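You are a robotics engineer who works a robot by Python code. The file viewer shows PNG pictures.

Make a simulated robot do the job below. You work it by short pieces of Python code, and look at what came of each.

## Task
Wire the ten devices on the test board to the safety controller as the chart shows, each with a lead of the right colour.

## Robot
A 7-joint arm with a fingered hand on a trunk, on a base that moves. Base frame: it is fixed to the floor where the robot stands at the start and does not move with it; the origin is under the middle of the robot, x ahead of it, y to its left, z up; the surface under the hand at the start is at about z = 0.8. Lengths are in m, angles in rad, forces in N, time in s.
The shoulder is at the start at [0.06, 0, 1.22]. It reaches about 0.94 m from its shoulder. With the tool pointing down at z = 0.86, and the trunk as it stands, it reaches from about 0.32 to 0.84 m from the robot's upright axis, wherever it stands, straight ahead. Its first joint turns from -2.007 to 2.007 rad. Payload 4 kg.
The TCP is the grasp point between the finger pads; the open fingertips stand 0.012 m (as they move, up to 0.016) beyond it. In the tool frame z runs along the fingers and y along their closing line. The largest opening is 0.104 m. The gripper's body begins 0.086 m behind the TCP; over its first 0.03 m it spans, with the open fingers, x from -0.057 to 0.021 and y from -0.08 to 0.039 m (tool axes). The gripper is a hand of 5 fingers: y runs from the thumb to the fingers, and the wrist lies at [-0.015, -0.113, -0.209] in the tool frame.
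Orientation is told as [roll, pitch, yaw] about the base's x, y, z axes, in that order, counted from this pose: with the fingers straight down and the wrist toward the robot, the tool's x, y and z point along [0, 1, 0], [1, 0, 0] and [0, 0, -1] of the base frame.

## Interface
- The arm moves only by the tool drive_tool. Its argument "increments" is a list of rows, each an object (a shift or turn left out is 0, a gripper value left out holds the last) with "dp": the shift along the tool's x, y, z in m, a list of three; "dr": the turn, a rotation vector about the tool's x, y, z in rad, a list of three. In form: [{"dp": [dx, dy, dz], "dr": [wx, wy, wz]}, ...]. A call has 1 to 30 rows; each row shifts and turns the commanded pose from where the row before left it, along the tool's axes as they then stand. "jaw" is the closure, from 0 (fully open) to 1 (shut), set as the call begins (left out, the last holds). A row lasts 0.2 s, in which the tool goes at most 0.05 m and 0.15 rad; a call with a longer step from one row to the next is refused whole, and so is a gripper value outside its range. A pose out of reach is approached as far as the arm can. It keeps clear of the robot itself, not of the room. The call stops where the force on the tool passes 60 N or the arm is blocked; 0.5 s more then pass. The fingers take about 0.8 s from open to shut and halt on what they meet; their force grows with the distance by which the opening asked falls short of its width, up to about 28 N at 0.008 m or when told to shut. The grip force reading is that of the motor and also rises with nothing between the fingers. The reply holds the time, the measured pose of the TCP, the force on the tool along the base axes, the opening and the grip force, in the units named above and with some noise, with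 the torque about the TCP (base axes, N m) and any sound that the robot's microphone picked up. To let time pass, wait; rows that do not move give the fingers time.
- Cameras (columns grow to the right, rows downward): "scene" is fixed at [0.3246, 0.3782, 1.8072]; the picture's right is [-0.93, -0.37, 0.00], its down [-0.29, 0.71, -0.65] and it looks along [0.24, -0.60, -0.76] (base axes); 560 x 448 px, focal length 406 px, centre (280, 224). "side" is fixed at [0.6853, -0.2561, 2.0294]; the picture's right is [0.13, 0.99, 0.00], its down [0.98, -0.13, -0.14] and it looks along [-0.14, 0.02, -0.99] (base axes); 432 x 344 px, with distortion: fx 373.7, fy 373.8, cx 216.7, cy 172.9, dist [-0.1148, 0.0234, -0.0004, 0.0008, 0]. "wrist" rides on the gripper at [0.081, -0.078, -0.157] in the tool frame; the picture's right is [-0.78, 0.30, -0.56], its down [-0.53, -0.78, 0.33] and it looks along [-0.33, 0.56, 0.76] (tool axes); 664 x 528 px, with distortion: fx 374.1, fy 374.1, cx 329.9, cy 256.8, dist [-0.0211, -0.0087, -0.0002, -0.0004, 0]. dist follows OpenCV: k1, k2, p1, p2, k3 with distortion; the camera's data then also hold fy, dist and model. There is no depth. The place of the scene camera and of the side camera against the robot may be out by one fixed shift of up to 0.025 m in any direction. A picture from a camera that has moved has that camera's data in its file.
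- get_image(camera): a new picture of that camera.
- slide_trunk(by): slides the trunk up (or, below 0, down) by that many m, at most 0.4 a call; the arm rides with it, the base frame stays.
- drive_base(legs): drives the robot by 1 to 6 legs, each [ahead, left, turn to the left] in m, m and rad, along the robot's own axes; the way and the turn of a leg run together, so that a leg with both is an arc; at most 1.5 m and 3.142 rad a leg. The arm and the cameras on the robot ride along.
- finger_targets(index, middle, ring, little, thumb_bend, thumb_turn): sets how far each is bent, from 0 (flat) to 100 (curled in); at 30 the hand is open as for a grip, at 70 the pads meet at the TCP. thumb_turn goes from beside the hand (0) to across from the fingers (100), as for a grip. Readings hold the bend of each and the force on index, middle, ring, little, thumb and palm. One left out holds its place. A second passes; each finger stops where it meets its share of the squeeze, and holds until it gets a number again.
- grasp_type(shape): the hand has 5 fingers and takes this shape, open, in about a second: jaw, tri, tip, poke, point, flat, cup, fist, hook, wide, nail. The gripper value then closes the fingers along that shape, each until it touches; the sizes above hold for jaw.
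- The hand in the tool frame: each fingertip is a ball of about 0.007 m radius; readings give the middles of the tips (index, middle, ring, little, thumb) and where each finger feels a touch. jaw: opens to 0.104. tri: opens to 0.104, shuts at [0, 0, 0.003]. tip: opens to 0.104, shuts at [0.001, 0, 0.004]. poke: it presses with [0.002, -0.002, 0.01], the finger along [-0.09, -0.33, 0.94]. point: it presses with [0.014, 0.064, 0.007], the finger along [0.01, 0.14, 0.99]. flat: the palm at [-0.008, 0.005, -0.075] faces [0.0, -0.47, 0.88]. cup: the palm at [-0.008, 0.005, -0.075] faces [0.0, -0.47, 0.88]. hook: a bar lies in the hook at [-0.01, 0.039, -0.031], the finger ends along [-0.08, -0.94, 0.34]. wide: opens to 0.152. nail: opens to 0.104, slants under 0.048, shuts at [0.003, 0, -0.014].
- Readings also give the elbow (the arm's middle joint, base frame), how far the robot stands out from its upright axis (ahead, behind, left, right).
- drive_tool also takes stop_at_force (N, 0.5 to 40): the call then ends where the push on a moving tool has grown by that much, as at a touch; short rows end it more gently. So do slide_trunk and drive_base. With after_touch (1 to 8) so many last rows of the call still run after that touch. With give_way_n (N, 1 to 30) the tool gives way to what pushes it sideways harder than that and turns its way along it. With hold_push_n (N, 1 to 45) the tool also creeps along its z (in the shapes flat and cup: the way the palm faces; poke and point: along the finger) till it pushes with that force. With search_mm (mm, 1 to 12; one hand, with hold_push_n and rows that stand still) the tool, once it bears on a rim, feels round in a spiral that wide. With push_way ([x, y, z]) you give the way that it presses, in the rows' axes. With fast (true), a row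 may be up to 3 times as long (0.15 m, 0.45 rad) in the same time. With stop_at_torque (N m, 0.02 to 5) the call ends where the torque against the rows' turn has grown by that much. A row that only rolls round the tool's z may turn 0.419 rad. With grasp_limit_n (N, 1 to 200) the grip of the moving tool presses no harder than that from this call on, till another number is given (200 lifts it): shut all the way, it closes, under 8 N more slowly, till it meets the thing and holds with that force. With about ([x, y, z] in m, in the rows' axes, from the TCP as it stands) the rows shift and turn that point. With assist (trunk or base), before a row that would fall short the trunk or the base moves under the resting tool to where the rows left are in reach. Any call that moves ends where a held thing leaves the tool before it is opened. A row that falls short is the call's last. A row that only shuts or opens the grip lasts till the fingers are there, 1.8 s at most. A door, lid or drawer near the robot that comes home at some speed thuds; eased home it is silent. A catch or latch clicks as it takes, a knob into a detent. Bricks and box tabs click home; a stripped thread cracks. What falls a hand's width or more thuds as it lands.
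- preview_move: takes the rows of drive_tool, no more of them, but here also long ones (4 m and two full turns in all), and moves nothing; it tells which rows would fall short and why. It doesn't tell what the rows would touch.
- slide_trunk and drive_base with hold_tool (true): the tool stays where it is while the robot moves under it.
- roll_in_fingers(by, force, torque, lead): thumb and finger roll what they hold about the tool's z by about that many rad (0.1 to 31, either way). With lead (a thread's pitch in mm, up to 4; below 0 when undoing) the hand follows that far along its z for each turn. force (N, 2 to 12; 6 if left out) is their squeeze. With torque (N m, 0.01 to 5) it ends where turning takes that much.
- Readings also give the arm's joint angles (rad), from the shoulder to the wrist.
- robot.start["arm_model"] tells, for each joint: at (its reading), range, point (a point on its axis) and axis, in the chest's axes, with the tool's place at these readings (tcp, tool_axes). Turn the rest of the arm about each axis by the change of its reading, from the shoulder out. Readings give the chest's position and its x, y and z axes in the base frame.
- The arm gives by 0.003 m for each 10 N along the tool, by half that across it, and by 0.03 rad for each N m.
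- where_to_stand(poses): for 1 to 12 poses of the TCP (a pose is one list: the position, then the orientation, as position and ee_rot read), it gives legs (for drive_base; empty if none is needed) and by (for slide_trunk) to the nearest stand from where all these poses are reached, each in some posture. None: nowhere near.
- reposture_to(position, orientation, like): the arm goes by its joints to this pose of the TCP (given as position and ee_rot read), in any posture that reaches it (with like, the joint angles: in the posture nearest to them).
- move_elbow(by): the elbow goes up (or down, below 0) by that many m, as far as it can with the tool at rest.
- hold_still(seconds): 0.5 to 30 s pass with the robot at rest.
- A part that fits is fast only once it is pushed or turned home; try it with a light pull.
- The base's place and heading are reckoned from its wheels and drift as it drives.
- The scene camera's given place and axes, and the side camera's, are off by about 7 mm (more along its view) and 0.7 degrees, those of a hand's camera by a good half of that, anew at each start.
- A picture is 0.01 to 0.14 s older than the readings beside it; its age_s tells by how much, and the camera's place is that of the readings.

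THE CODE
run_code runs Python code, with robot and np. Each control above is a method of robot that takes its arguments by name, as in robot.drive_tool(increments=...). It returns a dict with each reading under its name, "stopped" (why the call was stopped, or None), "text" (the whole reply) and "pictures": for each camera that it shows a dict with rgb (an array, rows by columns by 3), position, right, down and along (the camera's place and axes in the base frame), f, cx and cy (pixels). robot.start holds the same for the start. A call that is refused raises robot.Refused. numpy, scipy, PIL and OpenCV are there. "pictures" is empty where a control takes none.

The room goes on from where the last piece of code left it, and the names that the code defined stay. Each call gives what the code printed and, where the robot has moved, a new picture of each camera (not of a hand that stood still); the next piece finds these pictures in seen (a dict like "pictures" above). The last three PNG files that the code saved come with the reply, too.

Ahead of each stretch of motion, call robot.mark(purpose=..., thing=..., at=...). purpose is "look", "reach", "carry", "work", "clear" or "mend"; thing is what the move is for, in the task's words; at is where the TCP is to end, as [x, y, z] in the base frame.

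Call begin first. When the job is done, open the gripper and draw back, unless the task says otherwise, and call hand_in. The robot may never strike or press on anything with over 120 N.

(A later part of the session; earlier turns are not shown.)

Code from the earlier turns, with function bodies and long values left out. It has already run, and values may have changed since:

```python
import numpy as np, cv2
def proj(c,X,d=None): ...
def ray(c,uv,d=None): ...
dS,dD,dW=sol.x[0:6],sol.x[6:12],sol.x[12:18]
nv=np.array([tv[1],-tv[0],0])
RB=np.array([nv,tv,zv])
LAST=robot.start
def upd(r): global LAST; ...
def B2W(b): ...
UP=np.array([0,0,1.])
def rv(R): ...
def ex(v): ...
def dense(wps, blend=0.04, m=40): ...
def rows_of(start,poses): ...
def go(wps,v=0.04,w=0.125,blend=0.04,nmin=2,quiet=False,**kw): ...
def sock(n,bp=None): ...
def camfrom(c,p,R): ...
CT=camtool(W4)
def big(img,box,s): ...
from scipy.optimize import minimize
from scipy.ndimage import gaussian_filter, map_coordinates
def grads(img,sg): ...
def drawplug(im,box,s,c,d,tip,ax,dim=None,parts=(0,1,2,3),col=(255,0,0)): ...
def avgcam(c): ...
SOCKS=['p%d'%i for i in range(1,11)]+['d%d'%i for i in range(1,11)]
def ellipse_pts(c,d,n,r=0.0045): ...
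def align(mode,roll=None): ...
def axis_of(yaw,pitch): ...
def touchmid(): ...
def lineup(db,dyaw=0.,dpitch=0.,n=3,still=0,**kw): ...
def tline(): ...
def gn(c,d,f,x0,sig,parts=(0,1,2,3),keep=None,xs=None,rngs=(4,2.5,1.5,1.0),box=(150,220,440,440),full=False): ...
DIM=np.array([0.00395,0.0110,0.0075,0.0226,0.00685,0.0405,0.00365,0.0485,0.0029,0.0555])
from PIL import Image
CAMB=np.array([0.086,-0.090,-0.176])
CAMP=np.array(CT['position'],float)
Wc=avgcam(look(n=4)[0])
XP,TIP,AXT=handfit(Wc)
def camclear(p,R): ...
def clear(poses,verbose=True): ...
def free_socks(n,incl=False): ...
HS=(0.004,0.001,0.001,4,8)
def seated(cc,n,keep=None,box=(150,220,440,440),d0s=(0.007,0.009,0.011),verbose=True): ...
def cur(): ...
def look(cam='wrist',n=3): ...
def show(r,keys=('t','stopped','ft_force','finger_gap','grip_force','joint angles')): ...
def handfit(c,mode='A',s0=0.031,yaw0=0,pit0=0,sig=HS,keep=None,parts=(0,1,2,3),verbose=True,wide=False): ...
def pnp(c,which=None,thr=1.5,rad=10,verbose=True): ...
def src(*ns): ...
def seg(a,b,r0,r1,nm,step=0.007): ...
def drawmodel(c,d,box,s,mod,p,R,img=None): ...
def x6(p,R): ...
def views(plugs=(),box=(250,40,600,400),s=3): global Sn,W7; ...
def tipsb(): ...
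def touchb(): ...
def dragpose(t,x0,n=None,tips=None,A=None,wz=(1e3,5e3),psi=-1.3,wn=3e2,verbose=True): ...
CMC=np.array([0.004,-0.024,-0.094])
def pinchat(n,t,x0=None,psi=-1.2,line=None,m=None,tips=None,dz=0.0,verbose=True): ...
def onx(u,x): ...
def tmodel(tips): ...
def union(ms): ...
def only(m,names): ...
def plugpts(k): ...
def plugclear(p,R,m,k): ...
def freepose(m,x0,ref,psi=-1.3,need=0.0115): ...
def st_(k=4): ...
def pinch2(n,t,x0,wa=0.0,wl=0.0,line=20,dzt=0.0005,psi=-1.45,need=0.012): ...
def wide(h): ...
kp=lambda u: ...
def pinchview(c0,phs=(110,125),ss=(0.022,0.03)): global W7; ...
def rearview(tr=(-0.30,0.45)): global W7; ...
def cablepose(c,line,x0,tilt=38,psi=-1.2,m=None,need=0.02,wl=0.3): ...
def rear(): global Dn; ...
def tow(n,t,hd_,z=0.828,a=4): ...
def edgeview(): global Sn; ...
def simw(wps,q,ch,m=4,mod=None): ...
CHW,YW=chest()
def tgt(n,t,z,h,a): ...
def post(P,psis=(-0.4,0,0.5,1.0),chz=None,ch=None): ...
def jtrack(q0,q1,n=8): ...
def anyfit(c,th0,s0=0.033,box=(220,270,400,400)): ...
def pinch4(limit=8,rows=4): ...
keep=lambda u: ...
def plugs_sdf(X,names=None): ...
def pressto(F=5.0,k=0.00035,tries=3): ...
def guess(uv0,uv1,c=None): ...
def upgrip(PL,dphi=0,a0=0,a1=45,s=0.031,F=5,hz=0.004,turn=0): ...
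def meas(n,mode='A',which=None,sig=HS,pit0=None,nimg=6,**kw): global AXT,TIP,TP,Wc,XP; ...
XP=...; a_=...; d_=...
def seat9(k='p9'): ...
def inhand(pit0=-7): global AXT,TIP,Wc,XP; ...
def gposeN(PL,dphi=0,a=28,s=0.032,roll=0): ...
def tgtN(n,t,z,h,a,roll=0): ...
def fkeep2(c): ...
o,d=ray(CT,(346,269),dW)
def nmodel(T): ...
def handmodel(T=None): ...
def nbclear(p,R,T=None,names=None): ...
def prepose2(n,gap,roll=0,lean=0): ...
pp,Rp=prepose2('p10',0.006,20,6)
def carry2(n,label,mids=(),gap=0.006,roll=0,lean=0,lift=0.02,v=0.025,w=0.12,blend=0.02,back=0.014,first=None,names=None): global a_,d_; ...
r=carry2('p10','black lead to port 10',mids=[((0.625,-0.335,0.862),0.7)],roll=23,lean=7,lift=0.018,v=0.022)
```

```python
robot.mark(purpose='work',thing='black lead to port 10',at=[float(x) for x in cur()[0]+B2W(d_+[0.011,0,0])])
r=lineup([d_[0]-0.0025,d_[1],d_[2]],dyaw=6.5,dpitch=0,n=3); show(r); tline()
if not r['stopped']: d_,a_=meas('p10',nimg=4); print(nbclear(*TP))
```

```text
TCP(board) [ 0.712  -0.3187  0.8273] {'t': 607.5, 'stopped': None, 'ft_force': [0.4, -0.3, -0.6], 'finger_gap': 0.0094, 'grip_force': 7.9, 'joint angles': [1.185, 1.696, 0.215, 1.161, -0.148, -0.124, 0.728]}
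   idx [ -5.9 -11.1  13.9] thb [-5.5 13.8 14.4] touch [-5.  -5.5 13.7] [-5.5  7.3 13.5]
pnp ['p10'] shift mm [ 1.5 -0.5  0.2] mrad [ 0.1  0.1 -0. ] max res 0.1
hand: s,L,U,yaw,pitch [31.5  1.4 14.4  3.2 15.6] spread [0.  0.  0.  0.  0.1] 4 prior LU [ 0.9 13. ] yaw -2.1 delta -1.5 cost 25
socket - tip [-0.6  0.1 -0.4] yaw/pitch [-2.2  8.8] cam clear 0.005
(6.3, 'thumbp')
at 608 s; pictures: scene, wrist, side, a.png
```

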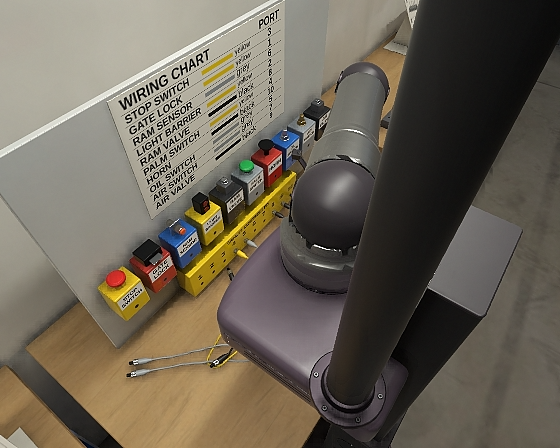

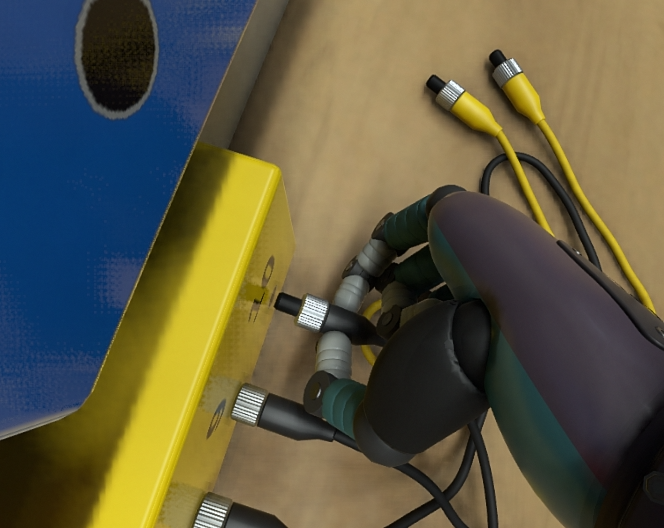

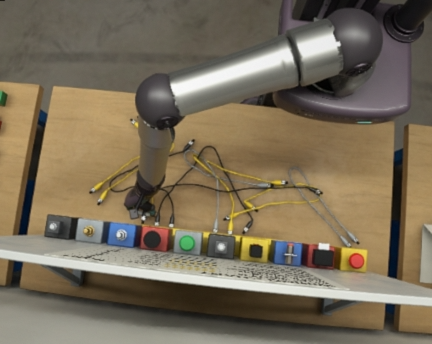

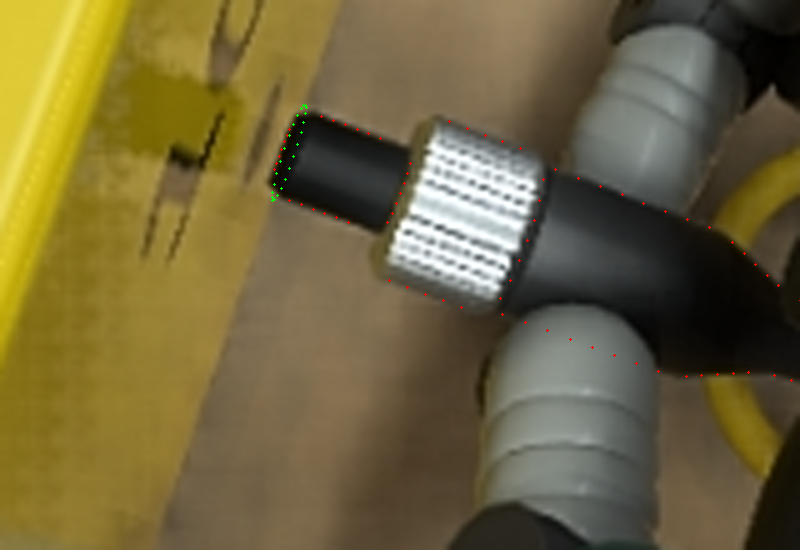

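```python
def findsocks(c,which=None,rad=10,thr=0.9):
    rgb=c['rgb']; G=grads(rgb,0.8); out={}; H,Wd=rgb.shape[:2]
    gg=[np.mean(G[0],0),np.mean(G[1],0)]
    if c.get('mask') is not None: gg=[g*c['mask'] for g in gg]
    for n in (which or SOCKS):
        o,_=ray(c,(330,257),dW)
        if (sock(n)-o)@c['along']<0.03 or (sock(n)-o)@c['along']<0.55*np.linalg.norm(sock(n)-o): continue
        ce,u,nn=ellipse_pts(c,dW,n)
        if not(12<ce[0]<Wd-12 and 12<ce[1]<H-12): continue
        rd=max(rad,int(0.0025*374/np.linalg.norm(sock(n)-o)))
        def sc(s,k=1.0):
            w=ce+(u-ce)*k+s-0.5; co=[w[:,1],w[:,0]]
            g=map_coordinates(gg[0],co,order=1,mode='nearest')*nn[:,0]+map_coordinates(gg[1],co,order=1,mode='nearest')*nn[:,1]
            return np.mean(np.sign(g)*np.sqrt(np.abs(g)))
        grid=[(sc(np.array([a,b])),a,b) for a in np.arange(-rd,rd+1) for b in np.arange(-rd,rd+1)]
        _,a,b=max(grid); s=minimize(lambda x:-sc(x[:2],x[2]),[a,b,1.0],method='Nelder-Mead',options=dict(initial_simplex=np.array([[a,b,1],[a+.5,b,1],[a,b+.5,1],[a,b,1.05]]),xatol=0.01))
        if -s.fun>thr: out[n]=(tuple(ce+s.x[:2]),round(-s.fun,2),s.x[:2].round(1),round(s.x[2],2))
    return out
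def plugmask(c,tip,ax,grow=2):
    m=np.zeros(c['rgb'].shape[:2],np.uint8); e1=np.cross(ax,[0,0,1.]); e1/=np.linalg.norm(e1); e2=np.cross(ax,e1); th=np.linspace(0,2*np.pi,16)
    for (s0,r0),(s1,r1) in (((0,0.0035),(0.011,0.004)),((0.011,0.0077),(0.045,0.0077))):
        X=np.vstack([tip-s*ax+r*(np.cos(th)[:,None]*e1+np.sin(th)[:,None]*e2) for s,r in ((s0,r0),(s1,r1))]); cv2.fillConvexPoly(m,cv2.convexHull(np.round(proj(CT,X,dW)-0.5).astype(np.int32)),1)
    return 1.0-cv2.dilate(m,np.ones((2*grow+1,2*grow+1),np.uint8))
def meas(n,mode='A',which=None,sig=HS,pit0=None,nimg=4,pic=None,**kw):
    global Wc,TIP,AXT,XP,TP
    Wc=pic or avgcam(look(n=nimg)[0])
    XP,TIP,AXT=handfit(Wc,mode,s0=XP[0],yaw0=XP[3],pit0=XP[4] if pit0 is None else pit0,sig=sig,keep=fkeep2(Wc),**kw)
    Wc['mask']=plugmask(Wc,TIP,AXT); p,R,o=pnp(Wc,free_socks(n,True),rad=6,thr=1.0); TP=(p,R)
    d=RB@(sock(n)-(p+R@TIP)); a=np.degrees(RB@R@AXT)[1:]
    print('socket - tip',(d*1e3).round(1),'yaw/pitch',a.round(1),'cam clear %.3f'%camclear(p,R),'' if n in o else 'HOLE NOT SEEN')
    box=(220,260,380,370); im=big(Wc['rgb'],box,5); drawplug(im,box,5,CT,dW,TIP,AXT)
    for u in ellipse_pts(camfrom(Wc,p,R),dW,n)[1]: cv2.circle(im,(int((u[0]-box[0])*5),int((u[1]-box[1])*5)),1,(0,255,0),-1)
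    Wc['drawn']=im; Image.fromarray(im).save('a.png'); return d,a
d_,a_=meas('p10',nimg=6)
```

```text
hand: s,L,U,yaw,pitch [31.5  1.4 14.4  3.1 15.6] spread [0.  0.  0.  0.  0.1] 7 prior LU [ 0.9 13. ] yaw -2.1 delta -1.5 cost 24
pnp ['p10', 'd8'] shift mm [-1.2  0.4 -0.7] mrad [-1.5  0.5  0.1] max res 0.2
socket - tip [ 2.2 -0.9  0.4] yaw/pitch [-2.2  8.7] cam clear 0.008
at 608 s; pictures: a.png
```

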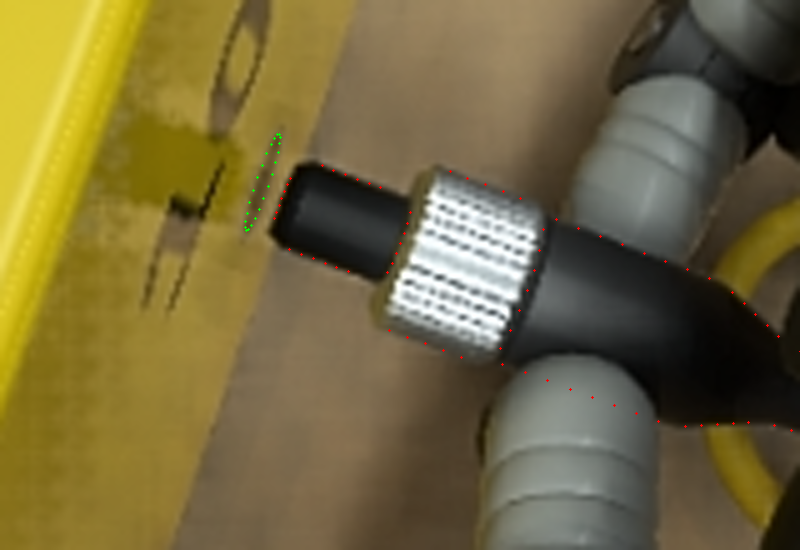

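```python
def step(rows,**kw):
    p,R=cur(); r=upd(robot.drive_tool(increments=[dict(dp=list(R.T@B2W(v))) for v in rows],**kw))
    print('adv',(RB@(cur()[0]-p)*1e3).round(1),'F',(RB@np.array(r['ft_force'])).round(1),'grip',r['grip_force'],r['stopped'],'HEARD',r.get('heard')); tline(); return r
r=step([[0.0006,-0.0009,0.0003],[0.0012,0,0.0001],[0.0014,0,0.0001],[0.0012,0,0.0001]])
if not r['stopped']: d_,a_=meas('p10',nimg=4,parts=(1,2,3))
```

```text
adv [ 2.9 -2.1  0.4] F [-1.9  0.6 -0.1] grip 8.5 None HEARD None
   idx [ -5.9 -11.1  13.9] thb [-5.5 13.8 14.4] touch [-4.4 -5.5 13.1] [-5.9  7.9 14.4]
hand: s,L,U,yaw,pitch [31.5  0.9 13.5  0.5 11.4] spread [0.  0.1 0.1 0.2 0.4] 8 prior LU [ 1.2 13.3] yaw -2.1 delta -1.1 cost 56
pnp ['d8'] shift mm [-0.3  0.8 -0.6] mrad [-0.7 -0.2  0.1] max res 0.0
socket - tip [-1.6  0.7  3.5] yaw/pitch [-2.9  4. ] cam clear 0.004 HOLE NOT SEEN
at 609 s; pictures: scene, wrist, side, a.png
```

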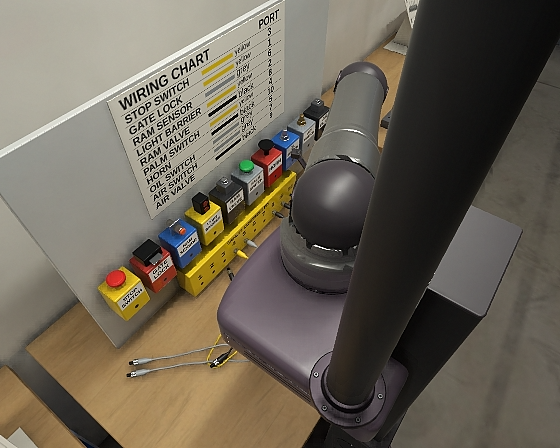

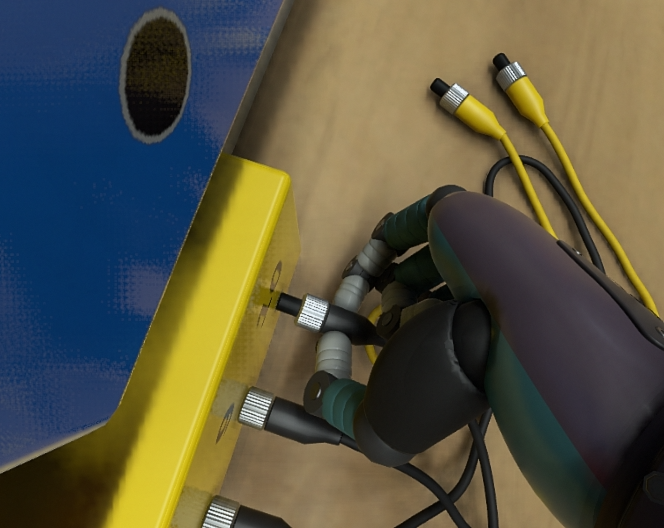

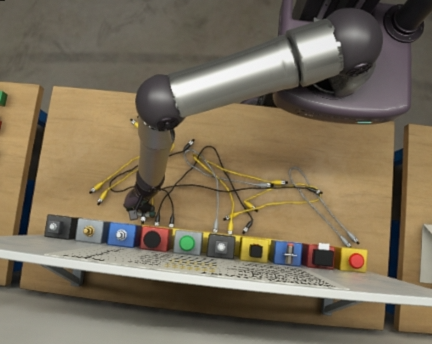

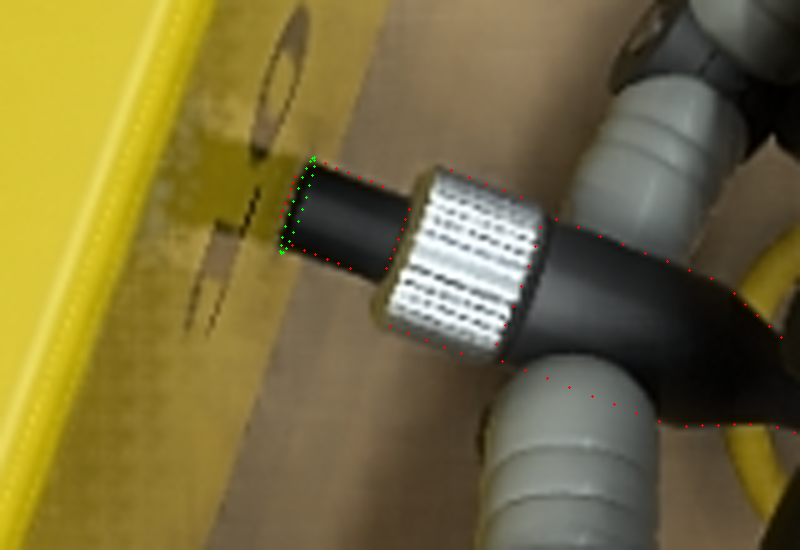

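```python
def pinchc(): ft=np.array(LAST['fingertips']); return (ft[0]+ft[4])/2
def pivin(db,lean=0.,prof=(0.3,0.7,1.0),nprof=None,**kw):
    p,R=cur(); pc=pinchc(); P0=p+R@pc; ps=[]
    for i,s in enumerate(prof):
        S=R@ex(np.array([0,np.radians(lean)*s,0])); v=np.array(db)*s
        if nprof is not None: v[0]=db[0]*nprof[i]
        ps.append((P0+B2W(v)-S@pc,S))
    r=upd(robot.drive_tool(increments=rows_of((p,R),ps),**kw)); p1,R1=cur()
    print('pinch adv',(RB@(p1+R1@pc-P0)*1e3).round(1),'F',(RB@np.array(r['ft_force'])).round(1),'grip',r['grip_force'],r['stopped'],'HEARD',r.get('heard'),'cam %.3f'%camclear(p1,R1),nbclear(p1,R1)); tline(); return r
def depthnow(n,d0=(0.001,0.003,0.005,0.007,0.009,0.011)):
    global Wc,TP
    Wc=c=avgcam(look(n=4)[0]); p,R,o=pnp(c,free_socks(n),verbose=False,rad=6,thr=1.0); cc=camfrom(c,p,R); TP=(p,R)
    P_=RB@(p+R@pinchc()-sock(n)); yaw0,pit0=np.degrees(P_[1]/P_[0]),np.degrees(P_[2]/P_[0])
    f=lambda x:(sock(n)+B2W([0,x[3],x[4]])+axis_of(x[1],x[2])*x[0],axis_of(x[1],x[2]),DIM)
    u0=proj(cc,sock(n),dW); e=proj(cc,sock(n)-0.01*nv,dW)-u0; e/=np.linalg.norm(e); k0=fkeep2(c); kp=lambda u:((u-u0)@e>3)&k0(u); out=[]
    dd0=XP[0]-np.linalg.norm(P_)
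    for dd in dd0+np.array([-0.003,-0.0015,0,0.0015]):
        x,sd,cost,st=gn(cc,dW,f,np.array([dd0,yaw0,pit0,0,0]),[0.004,3,2.5,0.0006,0.0005],keep=kp,xs=[dd,yaw0,pit0,0,0],full=True,rngs=(2.5,1.5,1.0)); out.append((cost+3*(45-sum(v[1] for v in st.values())),x))
    cost,x=min(out,key=lambda o:o[0]); print('   pinch-socket',(P_*1e3).round(1),'| depth,yaw,pitch,t,z',(x*[1e3,1,1,1e3,1e3]).round(1),'cost %.0f'%cost,list(o))
    box=(220,260,380,370); im=big(c['rgb'],box,5); drawplug(im,box,5,cc,dW,*f(x)[:2])
    for u in ellipse_pts(cc,dW,n)[1]: cv2.circle(im,(int((u[0]-box[0])*5),int((u[1]-box[1])*5)),1,(0,255,0),-1)
    Image.fromarray(im).save('a.png'); return x,P_
print(RB@(TP[0]+TP[1]@pinchc()-sock('p10'))*1e3)
r=pivin([0.0055,-0.0008,0.0042],lean=4,prof=(0.3,0.65,0.9,1.0),nprof=(0.15,0.4,0.7,1.0))
if not r['stopped']: xd,P_=depthnow('p10')
```

```text
[-29.64659623   1.09787544  -4.93996005]
pinch adv [ 2.4 -0.6  4.4] F [-3.8  0.1 -1.8] grip 18.1 None HEARD None cam 0.014 (9.0, 'thumbp')
   idx [ -5.9 -11.1  13.9] thb [-5.9 13.4 13.2] touch [-6.3 -7.  12.5] [-6.4  8.1 14.6]
   pinch-socket [-26.1  -0.   -1.4] | depth,yaw,pitch,t,z [3.4 1.3 4.  0.1 0.1] cost 25 ['d8']
at 610 s; pictures: scene, wrist, side, a.png
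```

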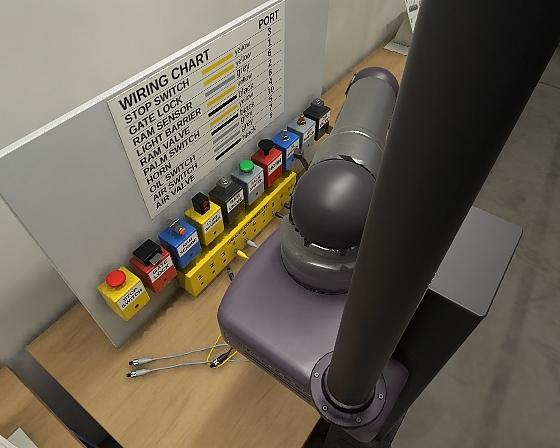

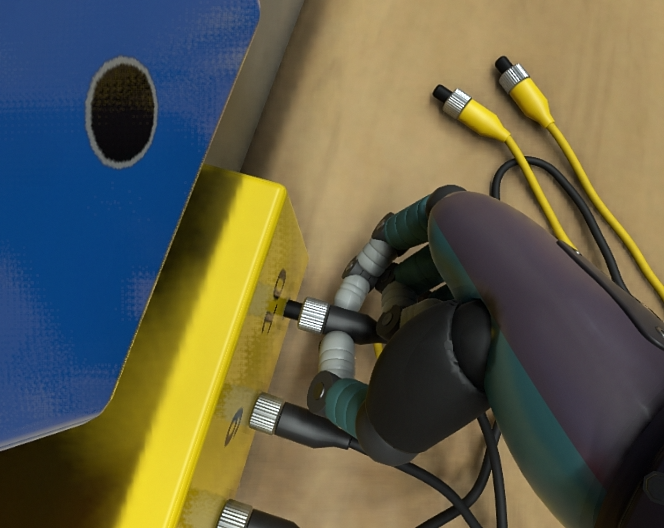

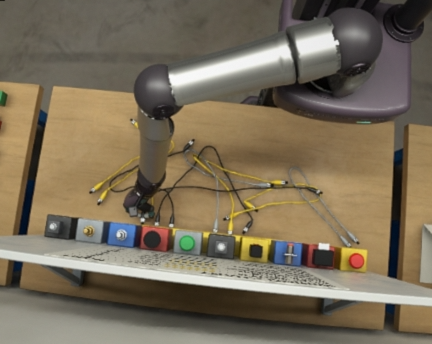

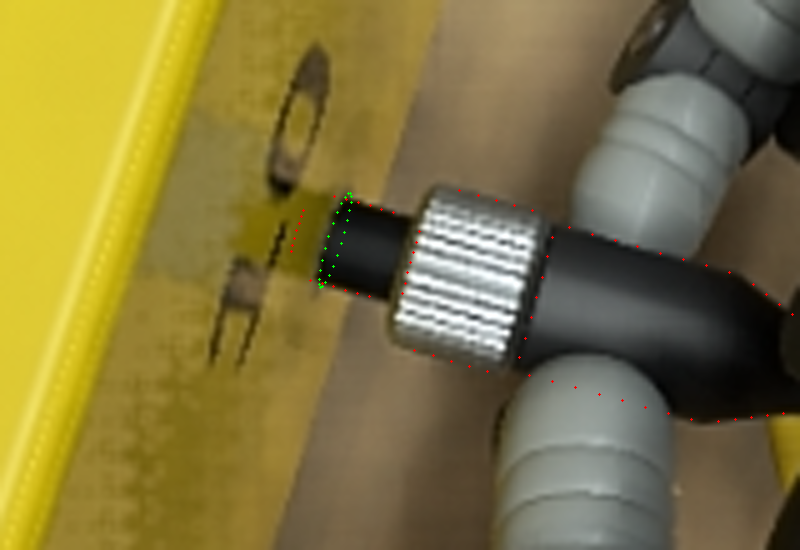

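```python
r=pivin([0.0135,0.0003,0.0],lean=1.0,prof=(0.15,0.35,0.55,0.72,0.87,1.0),stop_at_force=13)
xd,P_=depthnow('p10')
```

```text
pinch adv [ 4.1 -1.9 -3. ] F [-1.2 -2.7 -5. ] grip 18.6 stopped in row 6: the force on the tool changed by as much as was asked; the commanded pose now lies on the row's line, as far along as the tool got HEARD None cam 0.012 (10.2, 'thumbp')
   idx [  5.4 -10.5  17. ] thb [-9.6  9.7 14.4] touch [ 7.5 -6.1 14.2] [-7.6  6.  14.4]
   pinch-socket [-19.   -3.5  -2.2] | depth,yaw,pitch,t,z [12.1  6.5  7.5 -1.6 -0.1] cost 80 ['d8']
at 612 s; pictures: scene, wrist, side, a.png
```

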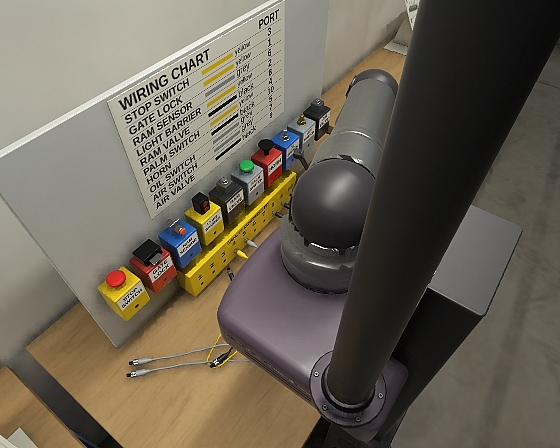

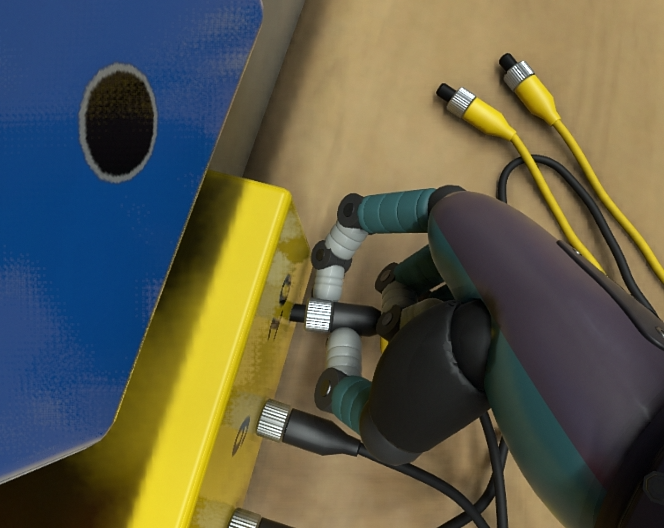

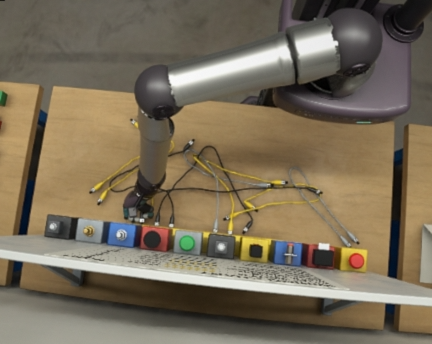

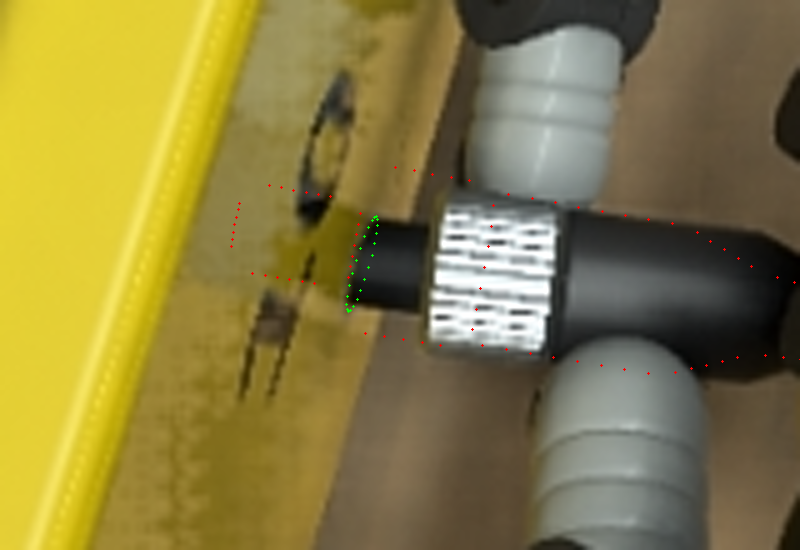

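```python
robot.mark(purpose='mend',thing='black lead to port 10',at=[float(x) for x in cur()[0]])
r=step([[0,0,0],[0,0.0015,0.001]],jaw=0.80,grasp_limit_n=10); print(r['fingertips'][0],r['fingertips'][4],r['finger forces'],r['finger_gap'])
Wc=avgcam(look(n=4)[0]); Image.fromarray(big(Wc['rgb'],(220,260,400,390),5)).save('a.png')
```

```text
adv [-2.2  1.2  3.7] F [-3.1 -0.9  2.7] grip 0.0 None HEARD None
[0.0022, 0.018, -0.0128] [0.0034, -0.0177, -0.015] [0.1, 3.7, 0.0, 0.0, 0.0, 0.0] 0.0216
at 614 s; pictures: scene, wrist, side, a.png
```

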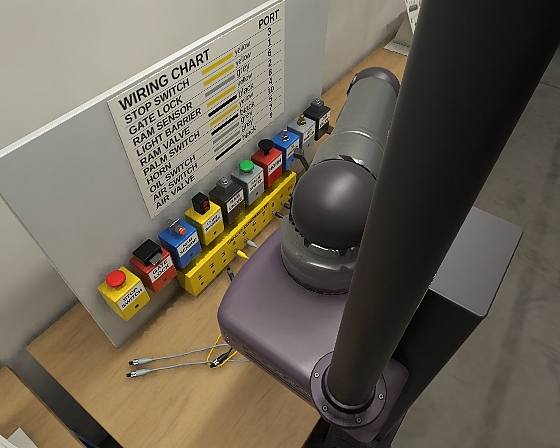

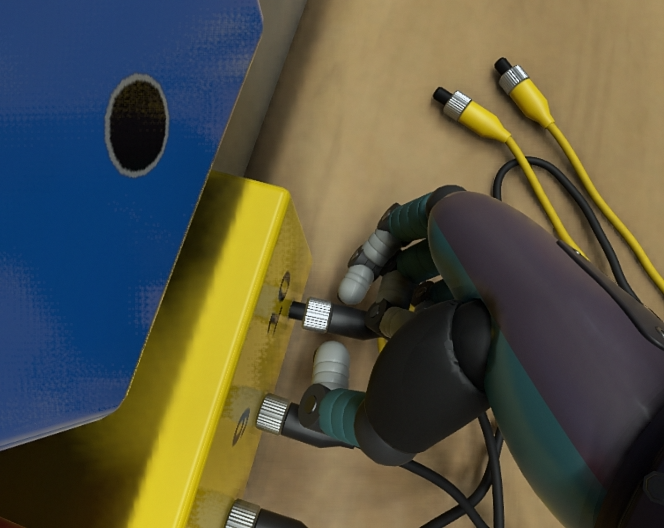

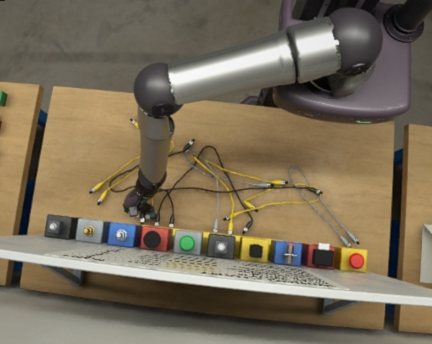

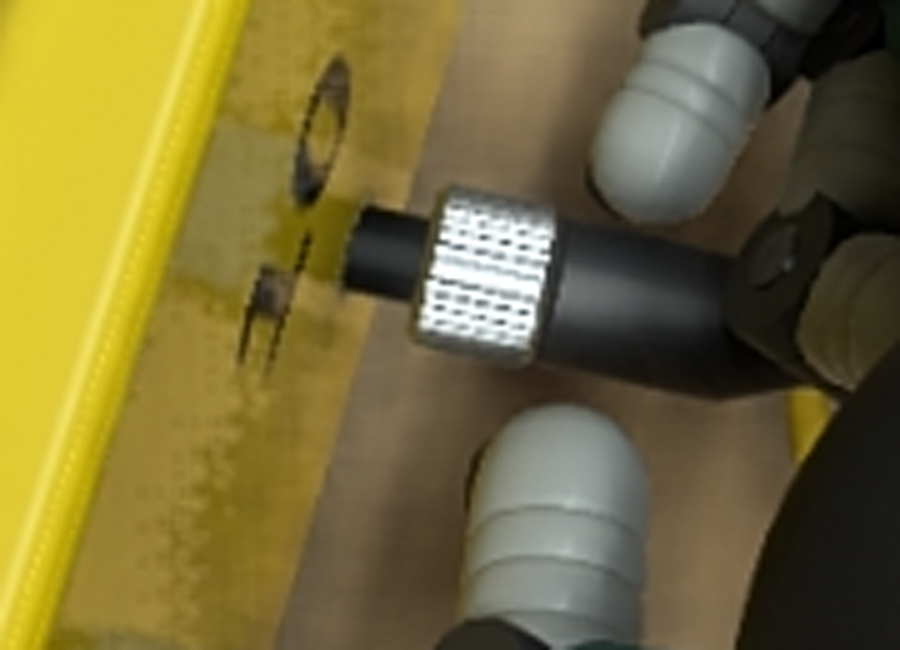

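```python
XP[0]=0.031; xd,P_=depthnow('p10'); print(touchb())
```

```text
pinch-socket [-23.4  -1.   -0.1] | depth,yaw,pitch,t,z [ 5.3  4.   6.4 -0.2 -0.5] cost 25 ['d8']
[None, [0.702, -0.333, 0.8457], None, None, None]
at 614 s; pictures: a.png
```

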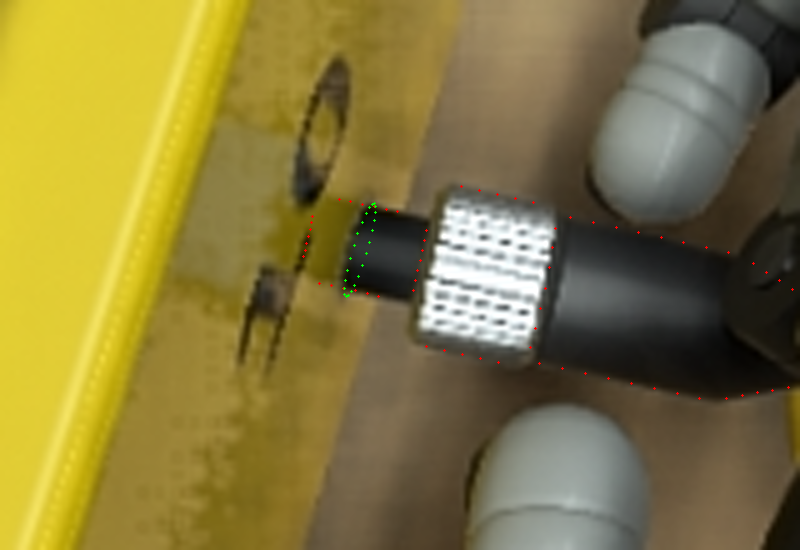

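```python
def handyaw(R): y=RB@R[:,1]; return np.degrees(np.arctan2(y[0],-y[1]))
p,R=cur(); print('hand heading',handyaw(R)); pc=pinchc(); S=ex(UP*np.radians(-6-handyaw(R)))@R; q=p+R@pc+B2W([-0.002,-0.0006,-0.002])-S@pc
r=upd(robot.drive_tool(increments=rows_of((p,R),[(q,S),(q,S),(q,S)]),jaw=1.0,grasp_limit_n=11)); show(r); tline(); print(r['finger forces'],(RB@np.array(r['ft_force'])).round(1))
xd,P_=depthnow('p10')
```

```text
hand heading -1.8226790736155376
TCP(board) [ 0.7217 -0.319   0.8303] {'t': 615.6, 'stopped': None, 'ft_force': [-1.1, -0.7, -0.5], 'finger_gap': 0.0119, 'grip_force': 5.0, 'joint angles': [1.213, 1.71, 0.257, 1.189, -0.108, -0.215, 0.749]}
   idx [ -4.8 -11.3  14.9] thb [-6.1 13.9 15.3] touch [-5.3 -7.5 13.4] [-4.5  6.9 13. ]
[5.4, 0.0, 0.0, 0.0, 4.8, 0.0] [-0.9 -0.9 -0.5]
   pinch-socket [-24.6   1.3  -1.6] | depth,yaw,pitch,t,z [ 4.2 -3.7  9.1  0.6 -0.1] cost 36 ['d8']
at 616 s; pictures: scene, wrist, side, a.png
```

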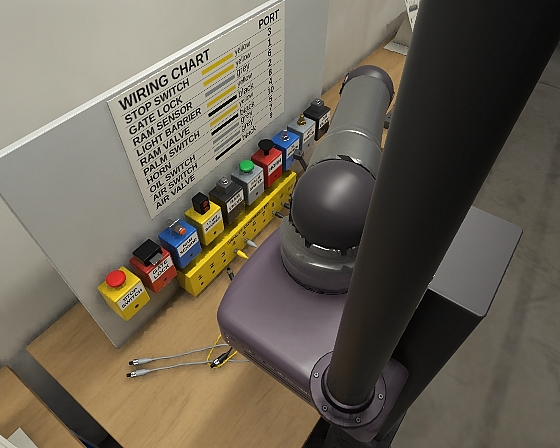

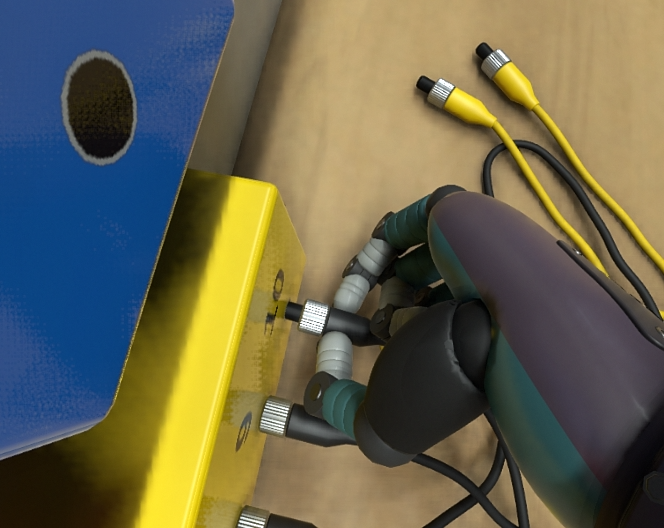

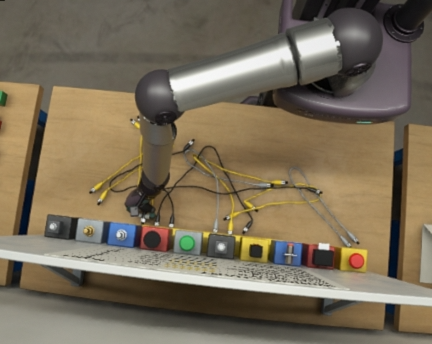

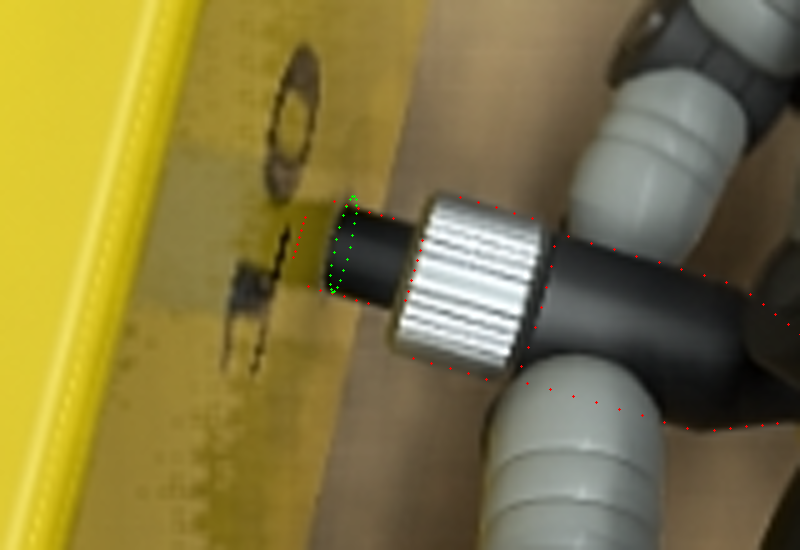

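```python
robot.mark(purpose='work',thing='black lead to port 10',at=[float(x) for x in cur()[0]+nv*0.007])
r=pivin([0.006,-0.001,0.0032],lean=0.0,prof=(0.45,0.85,1.0,1.0),nprof=(0.1,0.35,0.7,1.0),jaw=1.0,grasp_limit_n=13); print(r['finger forces'])
xd,P_=depthnow('p10')
```

```text
pinch adv [ 0.3 -1.   1. ] F [-6.6  1.4  0.3] grip 12.7 None HEARD None cam 0.012 (7.7, 'thumbp')
   idx [ -4.5 -11.1  14. ] thb [-6.7 13.  14.2] touch [-5.7 -6.  11.2] [-2.2  7.7 11.8]
[10.4, 0.0, 0.1, 0.0, 11.2, 0.0]
   pinch-socket [-22.2   0.7   0.2] | depth,yaw,pitch,t,z [ 5.5 -3.2  3.8  0.6 -0.2] cost 56 ['d8']
at 617 s; pictures: scene, wrist, side, a.png
```

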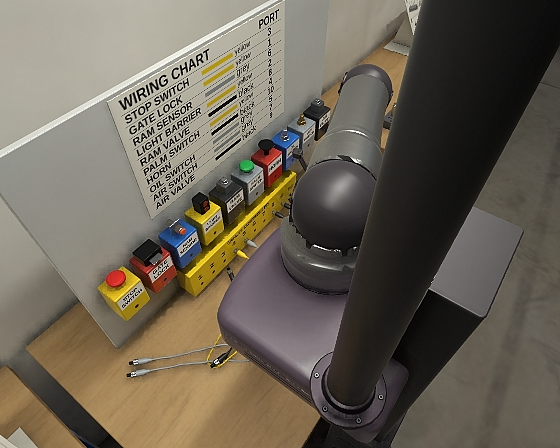

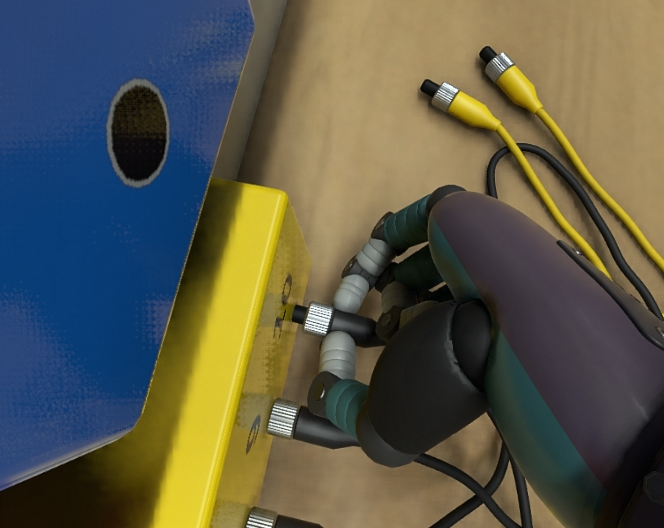

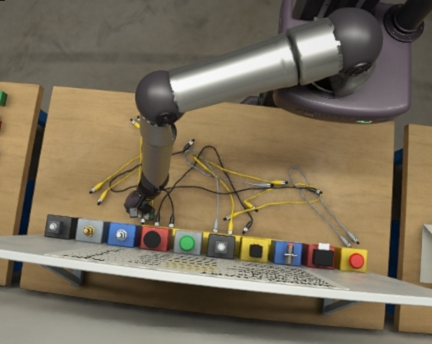

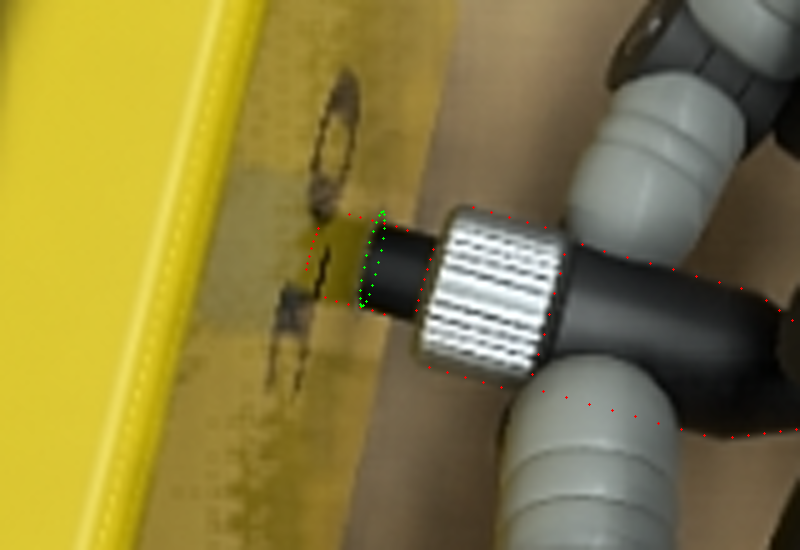

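```python
b=LAST['bend']; print(b)
r=step([[-0.003,0,0],[-0.0025,0,0]])
r=upd(robot.finger_targets(index=b[0]-3.5,thumb_bend=b[4]-6)); print(r['bend'],r['fingertips'],r['finger forces'],r['finger_gap'])
XP[0]=0.028; xd,P_=depthnow('p10')
```

```text
[74.0, 100.0, 100.0, 100.0, 50.0, 100.0]
adv [-0.6 -0.7  1.1] F [-1.  -0.   0.1] grip 5.9 None HEARD None
   idx [ -3.7 -11.1  13.1] thb [-5.7 13.2 14.7] touch [-3.9 -5.4 12.8] [-3.9  8.  11.8]
[74.0, 100.0, 100.0, 100.0, 49.0, 100.0] [[0.0057, 0.0076, -0.0082], [-0.0079, -0.0029, -0.0591], [-0.0243, -0.0038, -0.0657], [-0.0375, -0.0047, -0.0708], [-0.0038, -0.0298, -0.002]] [4.8, 0.0, 0.1, 0.1, 0.1, 0.0] 0.0243
   pinch-socket [-20.9  10.1  -2.7] | depth,yaw,pitch,t,z [  4.2 -27.8   4.6   0.3   0. ] cost 81 ['d8']
at 620 s; pictures: scene, wrist, side, a.png
```

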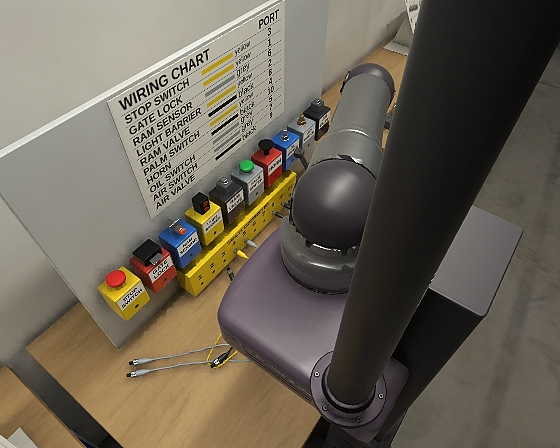

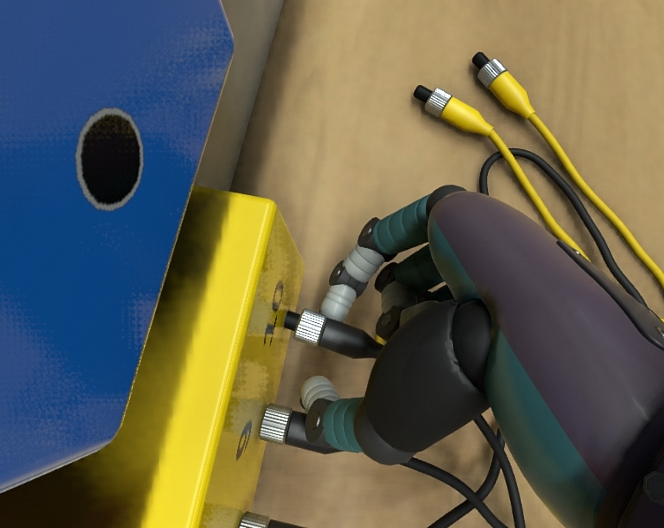

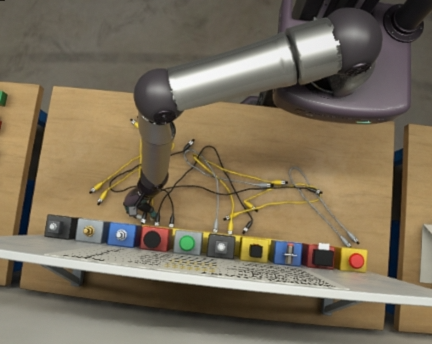

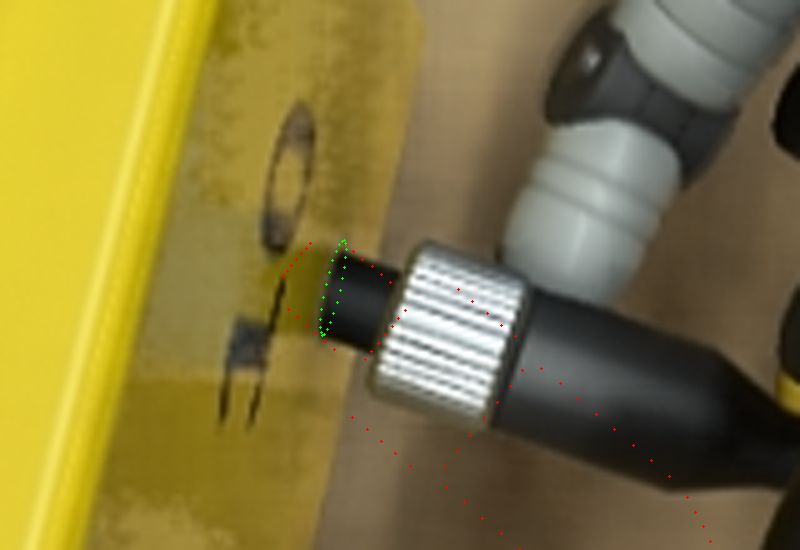

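```python
r=upd(robot.finger_targets(index=62,thumb_bend=54)); print(r['bend'],r['fingertips'],r['finger forces'],r['finger_gap'],r['shape'])
def sockfit(n,y0s=(-12,-6,0,6),p0s=(0,6),d0s=(0.004,0.007),keep=None,box=None):
    global Wc,TP
    Wc=c=avgcam(look(n=5)[0]); p,R,o=pnp(c,free_socks(n),verbose=False,rad=6,thr=1.0); cc=camfrom(c,p,R); TP=(p,R)
    f=lambda x:(sock(n)+B2W([0,x[3],x[4]])+axis_of(x[1],x[2])*x[0],axis_of(x[1],x[2]),DIM)
    u0=proj(cc,sock(n),dW); e=proj(cc,sock(n)-0.01*nv,dW)-u0; e/=np.linalg.norm(e); k0=keep or fkeep2(c); kp=lambda u:((u-u0)@e>3)&k0(u); out=[]
    box=box or (int(max(0,u0[0]-50)),int(max(0,u0[1]-60)),int(u0[0]+140),int(min(528,u0[1]+80)))
    for dd in d0s:
        for ya in y0s:
            for pi in p0s:
                x,sd,cost,st=gn(cc,dW,f,np.array([0.006,0,3,0,0]),[0.005,10,5,0.0005,0.0004],keep=kp,xs=[dd,ya,pi,0,0],full=True,rngs=(3,1.8,1.0),box=box); out.append((cost+3*(45-sum(v[1] for v in st.values())),x))
    cost,x=min(out,key=lambda o:o[0]); print('   depth,yaw,pitch,t,z',(x*[1e3,1,1,1e3,1e3]).round(1),'cost %.0f'%cost,list(o))
    im=big(c['rgb'],box,5); drawplug(im,box,5,cc,dW,*f(x)[:2]); Image.fromarray(im).save('a.png'); return x,f(x)[0],f(x)[1]
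xs,tip_,ax_=sockfit('p10'); print(tipsb()[[0,4]]-RB@sock('p10'),nbclear(*TP))
```

```text
[70.0, 100.0, 100.0, 100.0, 57.0, 100.0] [[0.006, 0.0113, -0.0003], [-0.0079, -0.0029, -0.0591], [-0.0243, -0.0038, -0.0657], [-0.0375, -0.0047, -0.0708], [-0.0041, -0.0274, 0.0017]] [0.0, 0.0, 0.0, 0.0, 2.9, 0.1] 0.026 fingers
   depth,yaw,pitch,t,z [ 4.7 -6.1  8.2  0.5 -0. ] cost 45 ['d8']
[[-0.01508446 -0.00843793 -0.01397921]
 [-0.01878446  0.03056207 -0.00567921]] (1.0, 'thumb')
at 621 s; pictures: scene, wrist, side, a.png
```

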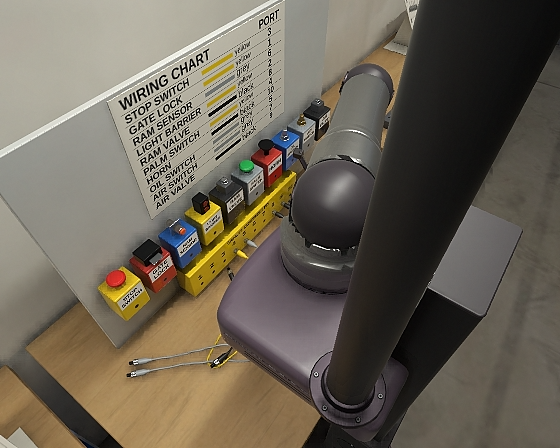

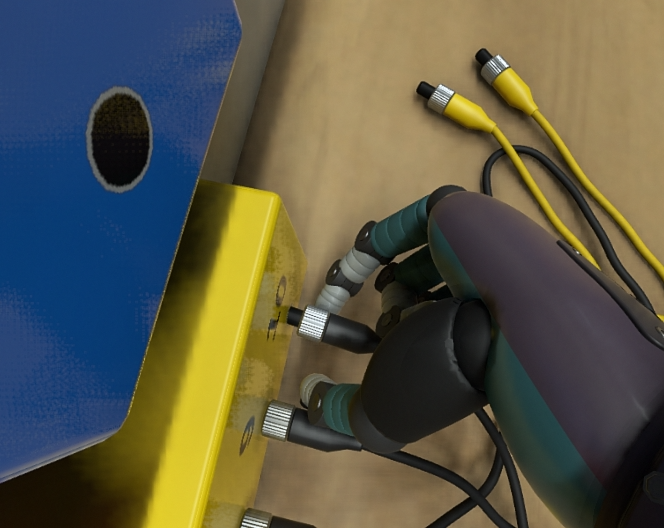

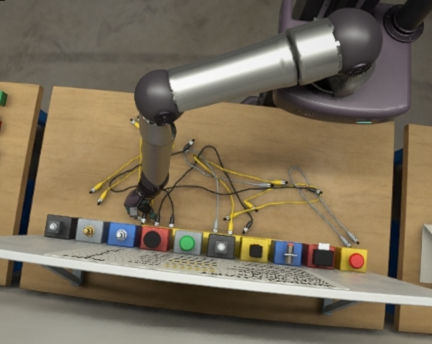

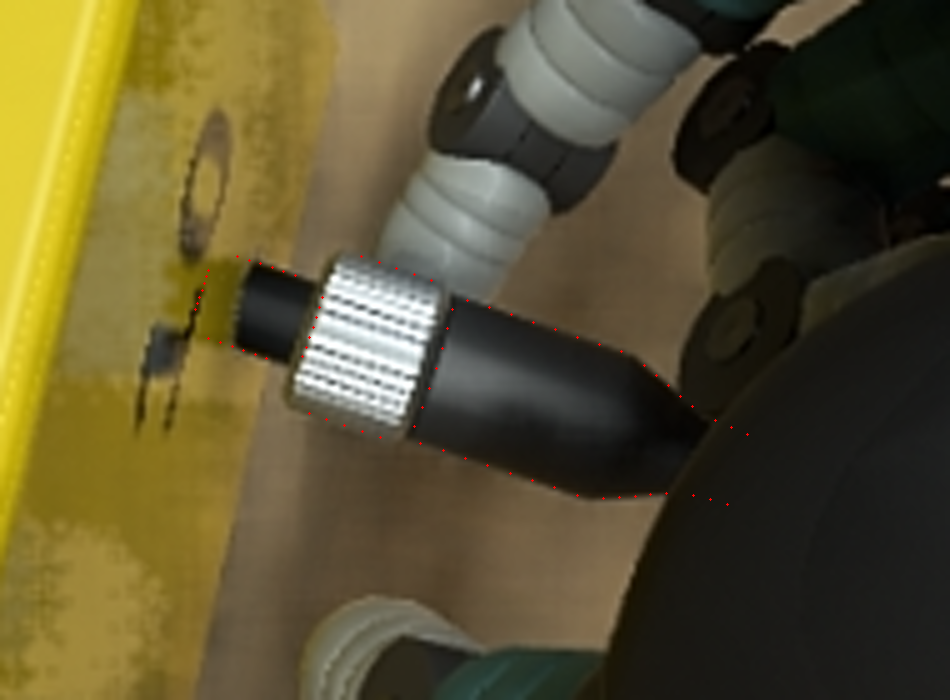

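```python
p,R=cur(); pc=pinchc(); P0=TP[0]+TP[1]@pc; sh=(tip_-0.031*ax_-UP*0.0008)-P0; print((RB@sh*1e3).round(1)); b=RB@sh
S=ex(nv*np.radians(-8))@ex(UP*np.radians(2))@R@ex(np.array([0,np.radians(3),0])); ps=[]
for s,v in ((0.2,[b[0]*0.3,b[1]*0.6,b[2]*0.1]),(0.6,[b[0]*0.7,b[1]*0.95,b[2]*0.6]),(1,b)):
    Sx=R@ex(rv(R.T@S)*s); ps.append((p+R@pc+B2W(v)-Sx@pc,Sx))
print([nbclear(*w) for w in ps])
r=upd(robot.drive_tool(increments=rows_of((p,R),ps))); show(r); print(r['bend'],r['fingertips'],r['finger forces'],r['shape'])
xs,tip_,ax_=sockfit('p10'); print(tipsb()[[0,4]]-RB@sock('p10'),nbclear(*TP),camclear(*TP))
cc=camfrom(Wc,*TP); u=proj(cc,sock('p9'),dW); x9,f9=seated(cc,'p9',box=(int(u[0]-40),int(u[1]-50),int(u[0]+140),min(528,int(u[1]+70))),keep=lambda u:(u[:,0]<300)|(u[:,1]>440))
```

```text
[-9.1 -7.3  5.4]
[(4.8, 'thumb'), (6.7, 'thumb'), (6.9, 'thumb')]
TCP(board) [ 0.7137 -0.3282  0.8404] {'t': 622.4, 'stopped': None, 'ft_force': [-0.7, -0.1, -0.8], 'finger_gap': 0.0306, 'grip_force': 0.1, 'joint angles': [1.241, 1.709, 0.255, 1.258, -0.161, -0.419, 0.717]}
[64.0, 100.0, 100.0, 100.0, 57.0, 100.0] [[0.0065, 0.0157, 0.0028], [-0.0079, -0.0029, -0.0591], [-0.0243, -0.0038, -0.0657], [-0.0375, -0.0047, -0.0708], [-0.0062, -0.0287, 0.0026]] [0.0, 0.0, 0.0, 0.0, 0.0, 0.0] fingers
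   depth,yaw,pitch,t,z [ 4.6 -5.8  7.2  0.7  0.1] cost -10 ['d8']
[[-0.02048446 -0.01863793 -0.00817921]
 [-0.02818446  0.02666207 -0.00397921]] (5.7, 'thumb') 0.03146150993191778
p9 depth,yaw,pitch,t,z [10.3 -2.2 -1.3  0.5  0.2] cost 12
at 622 s; pictures: scene, wrist, side, a.png
```

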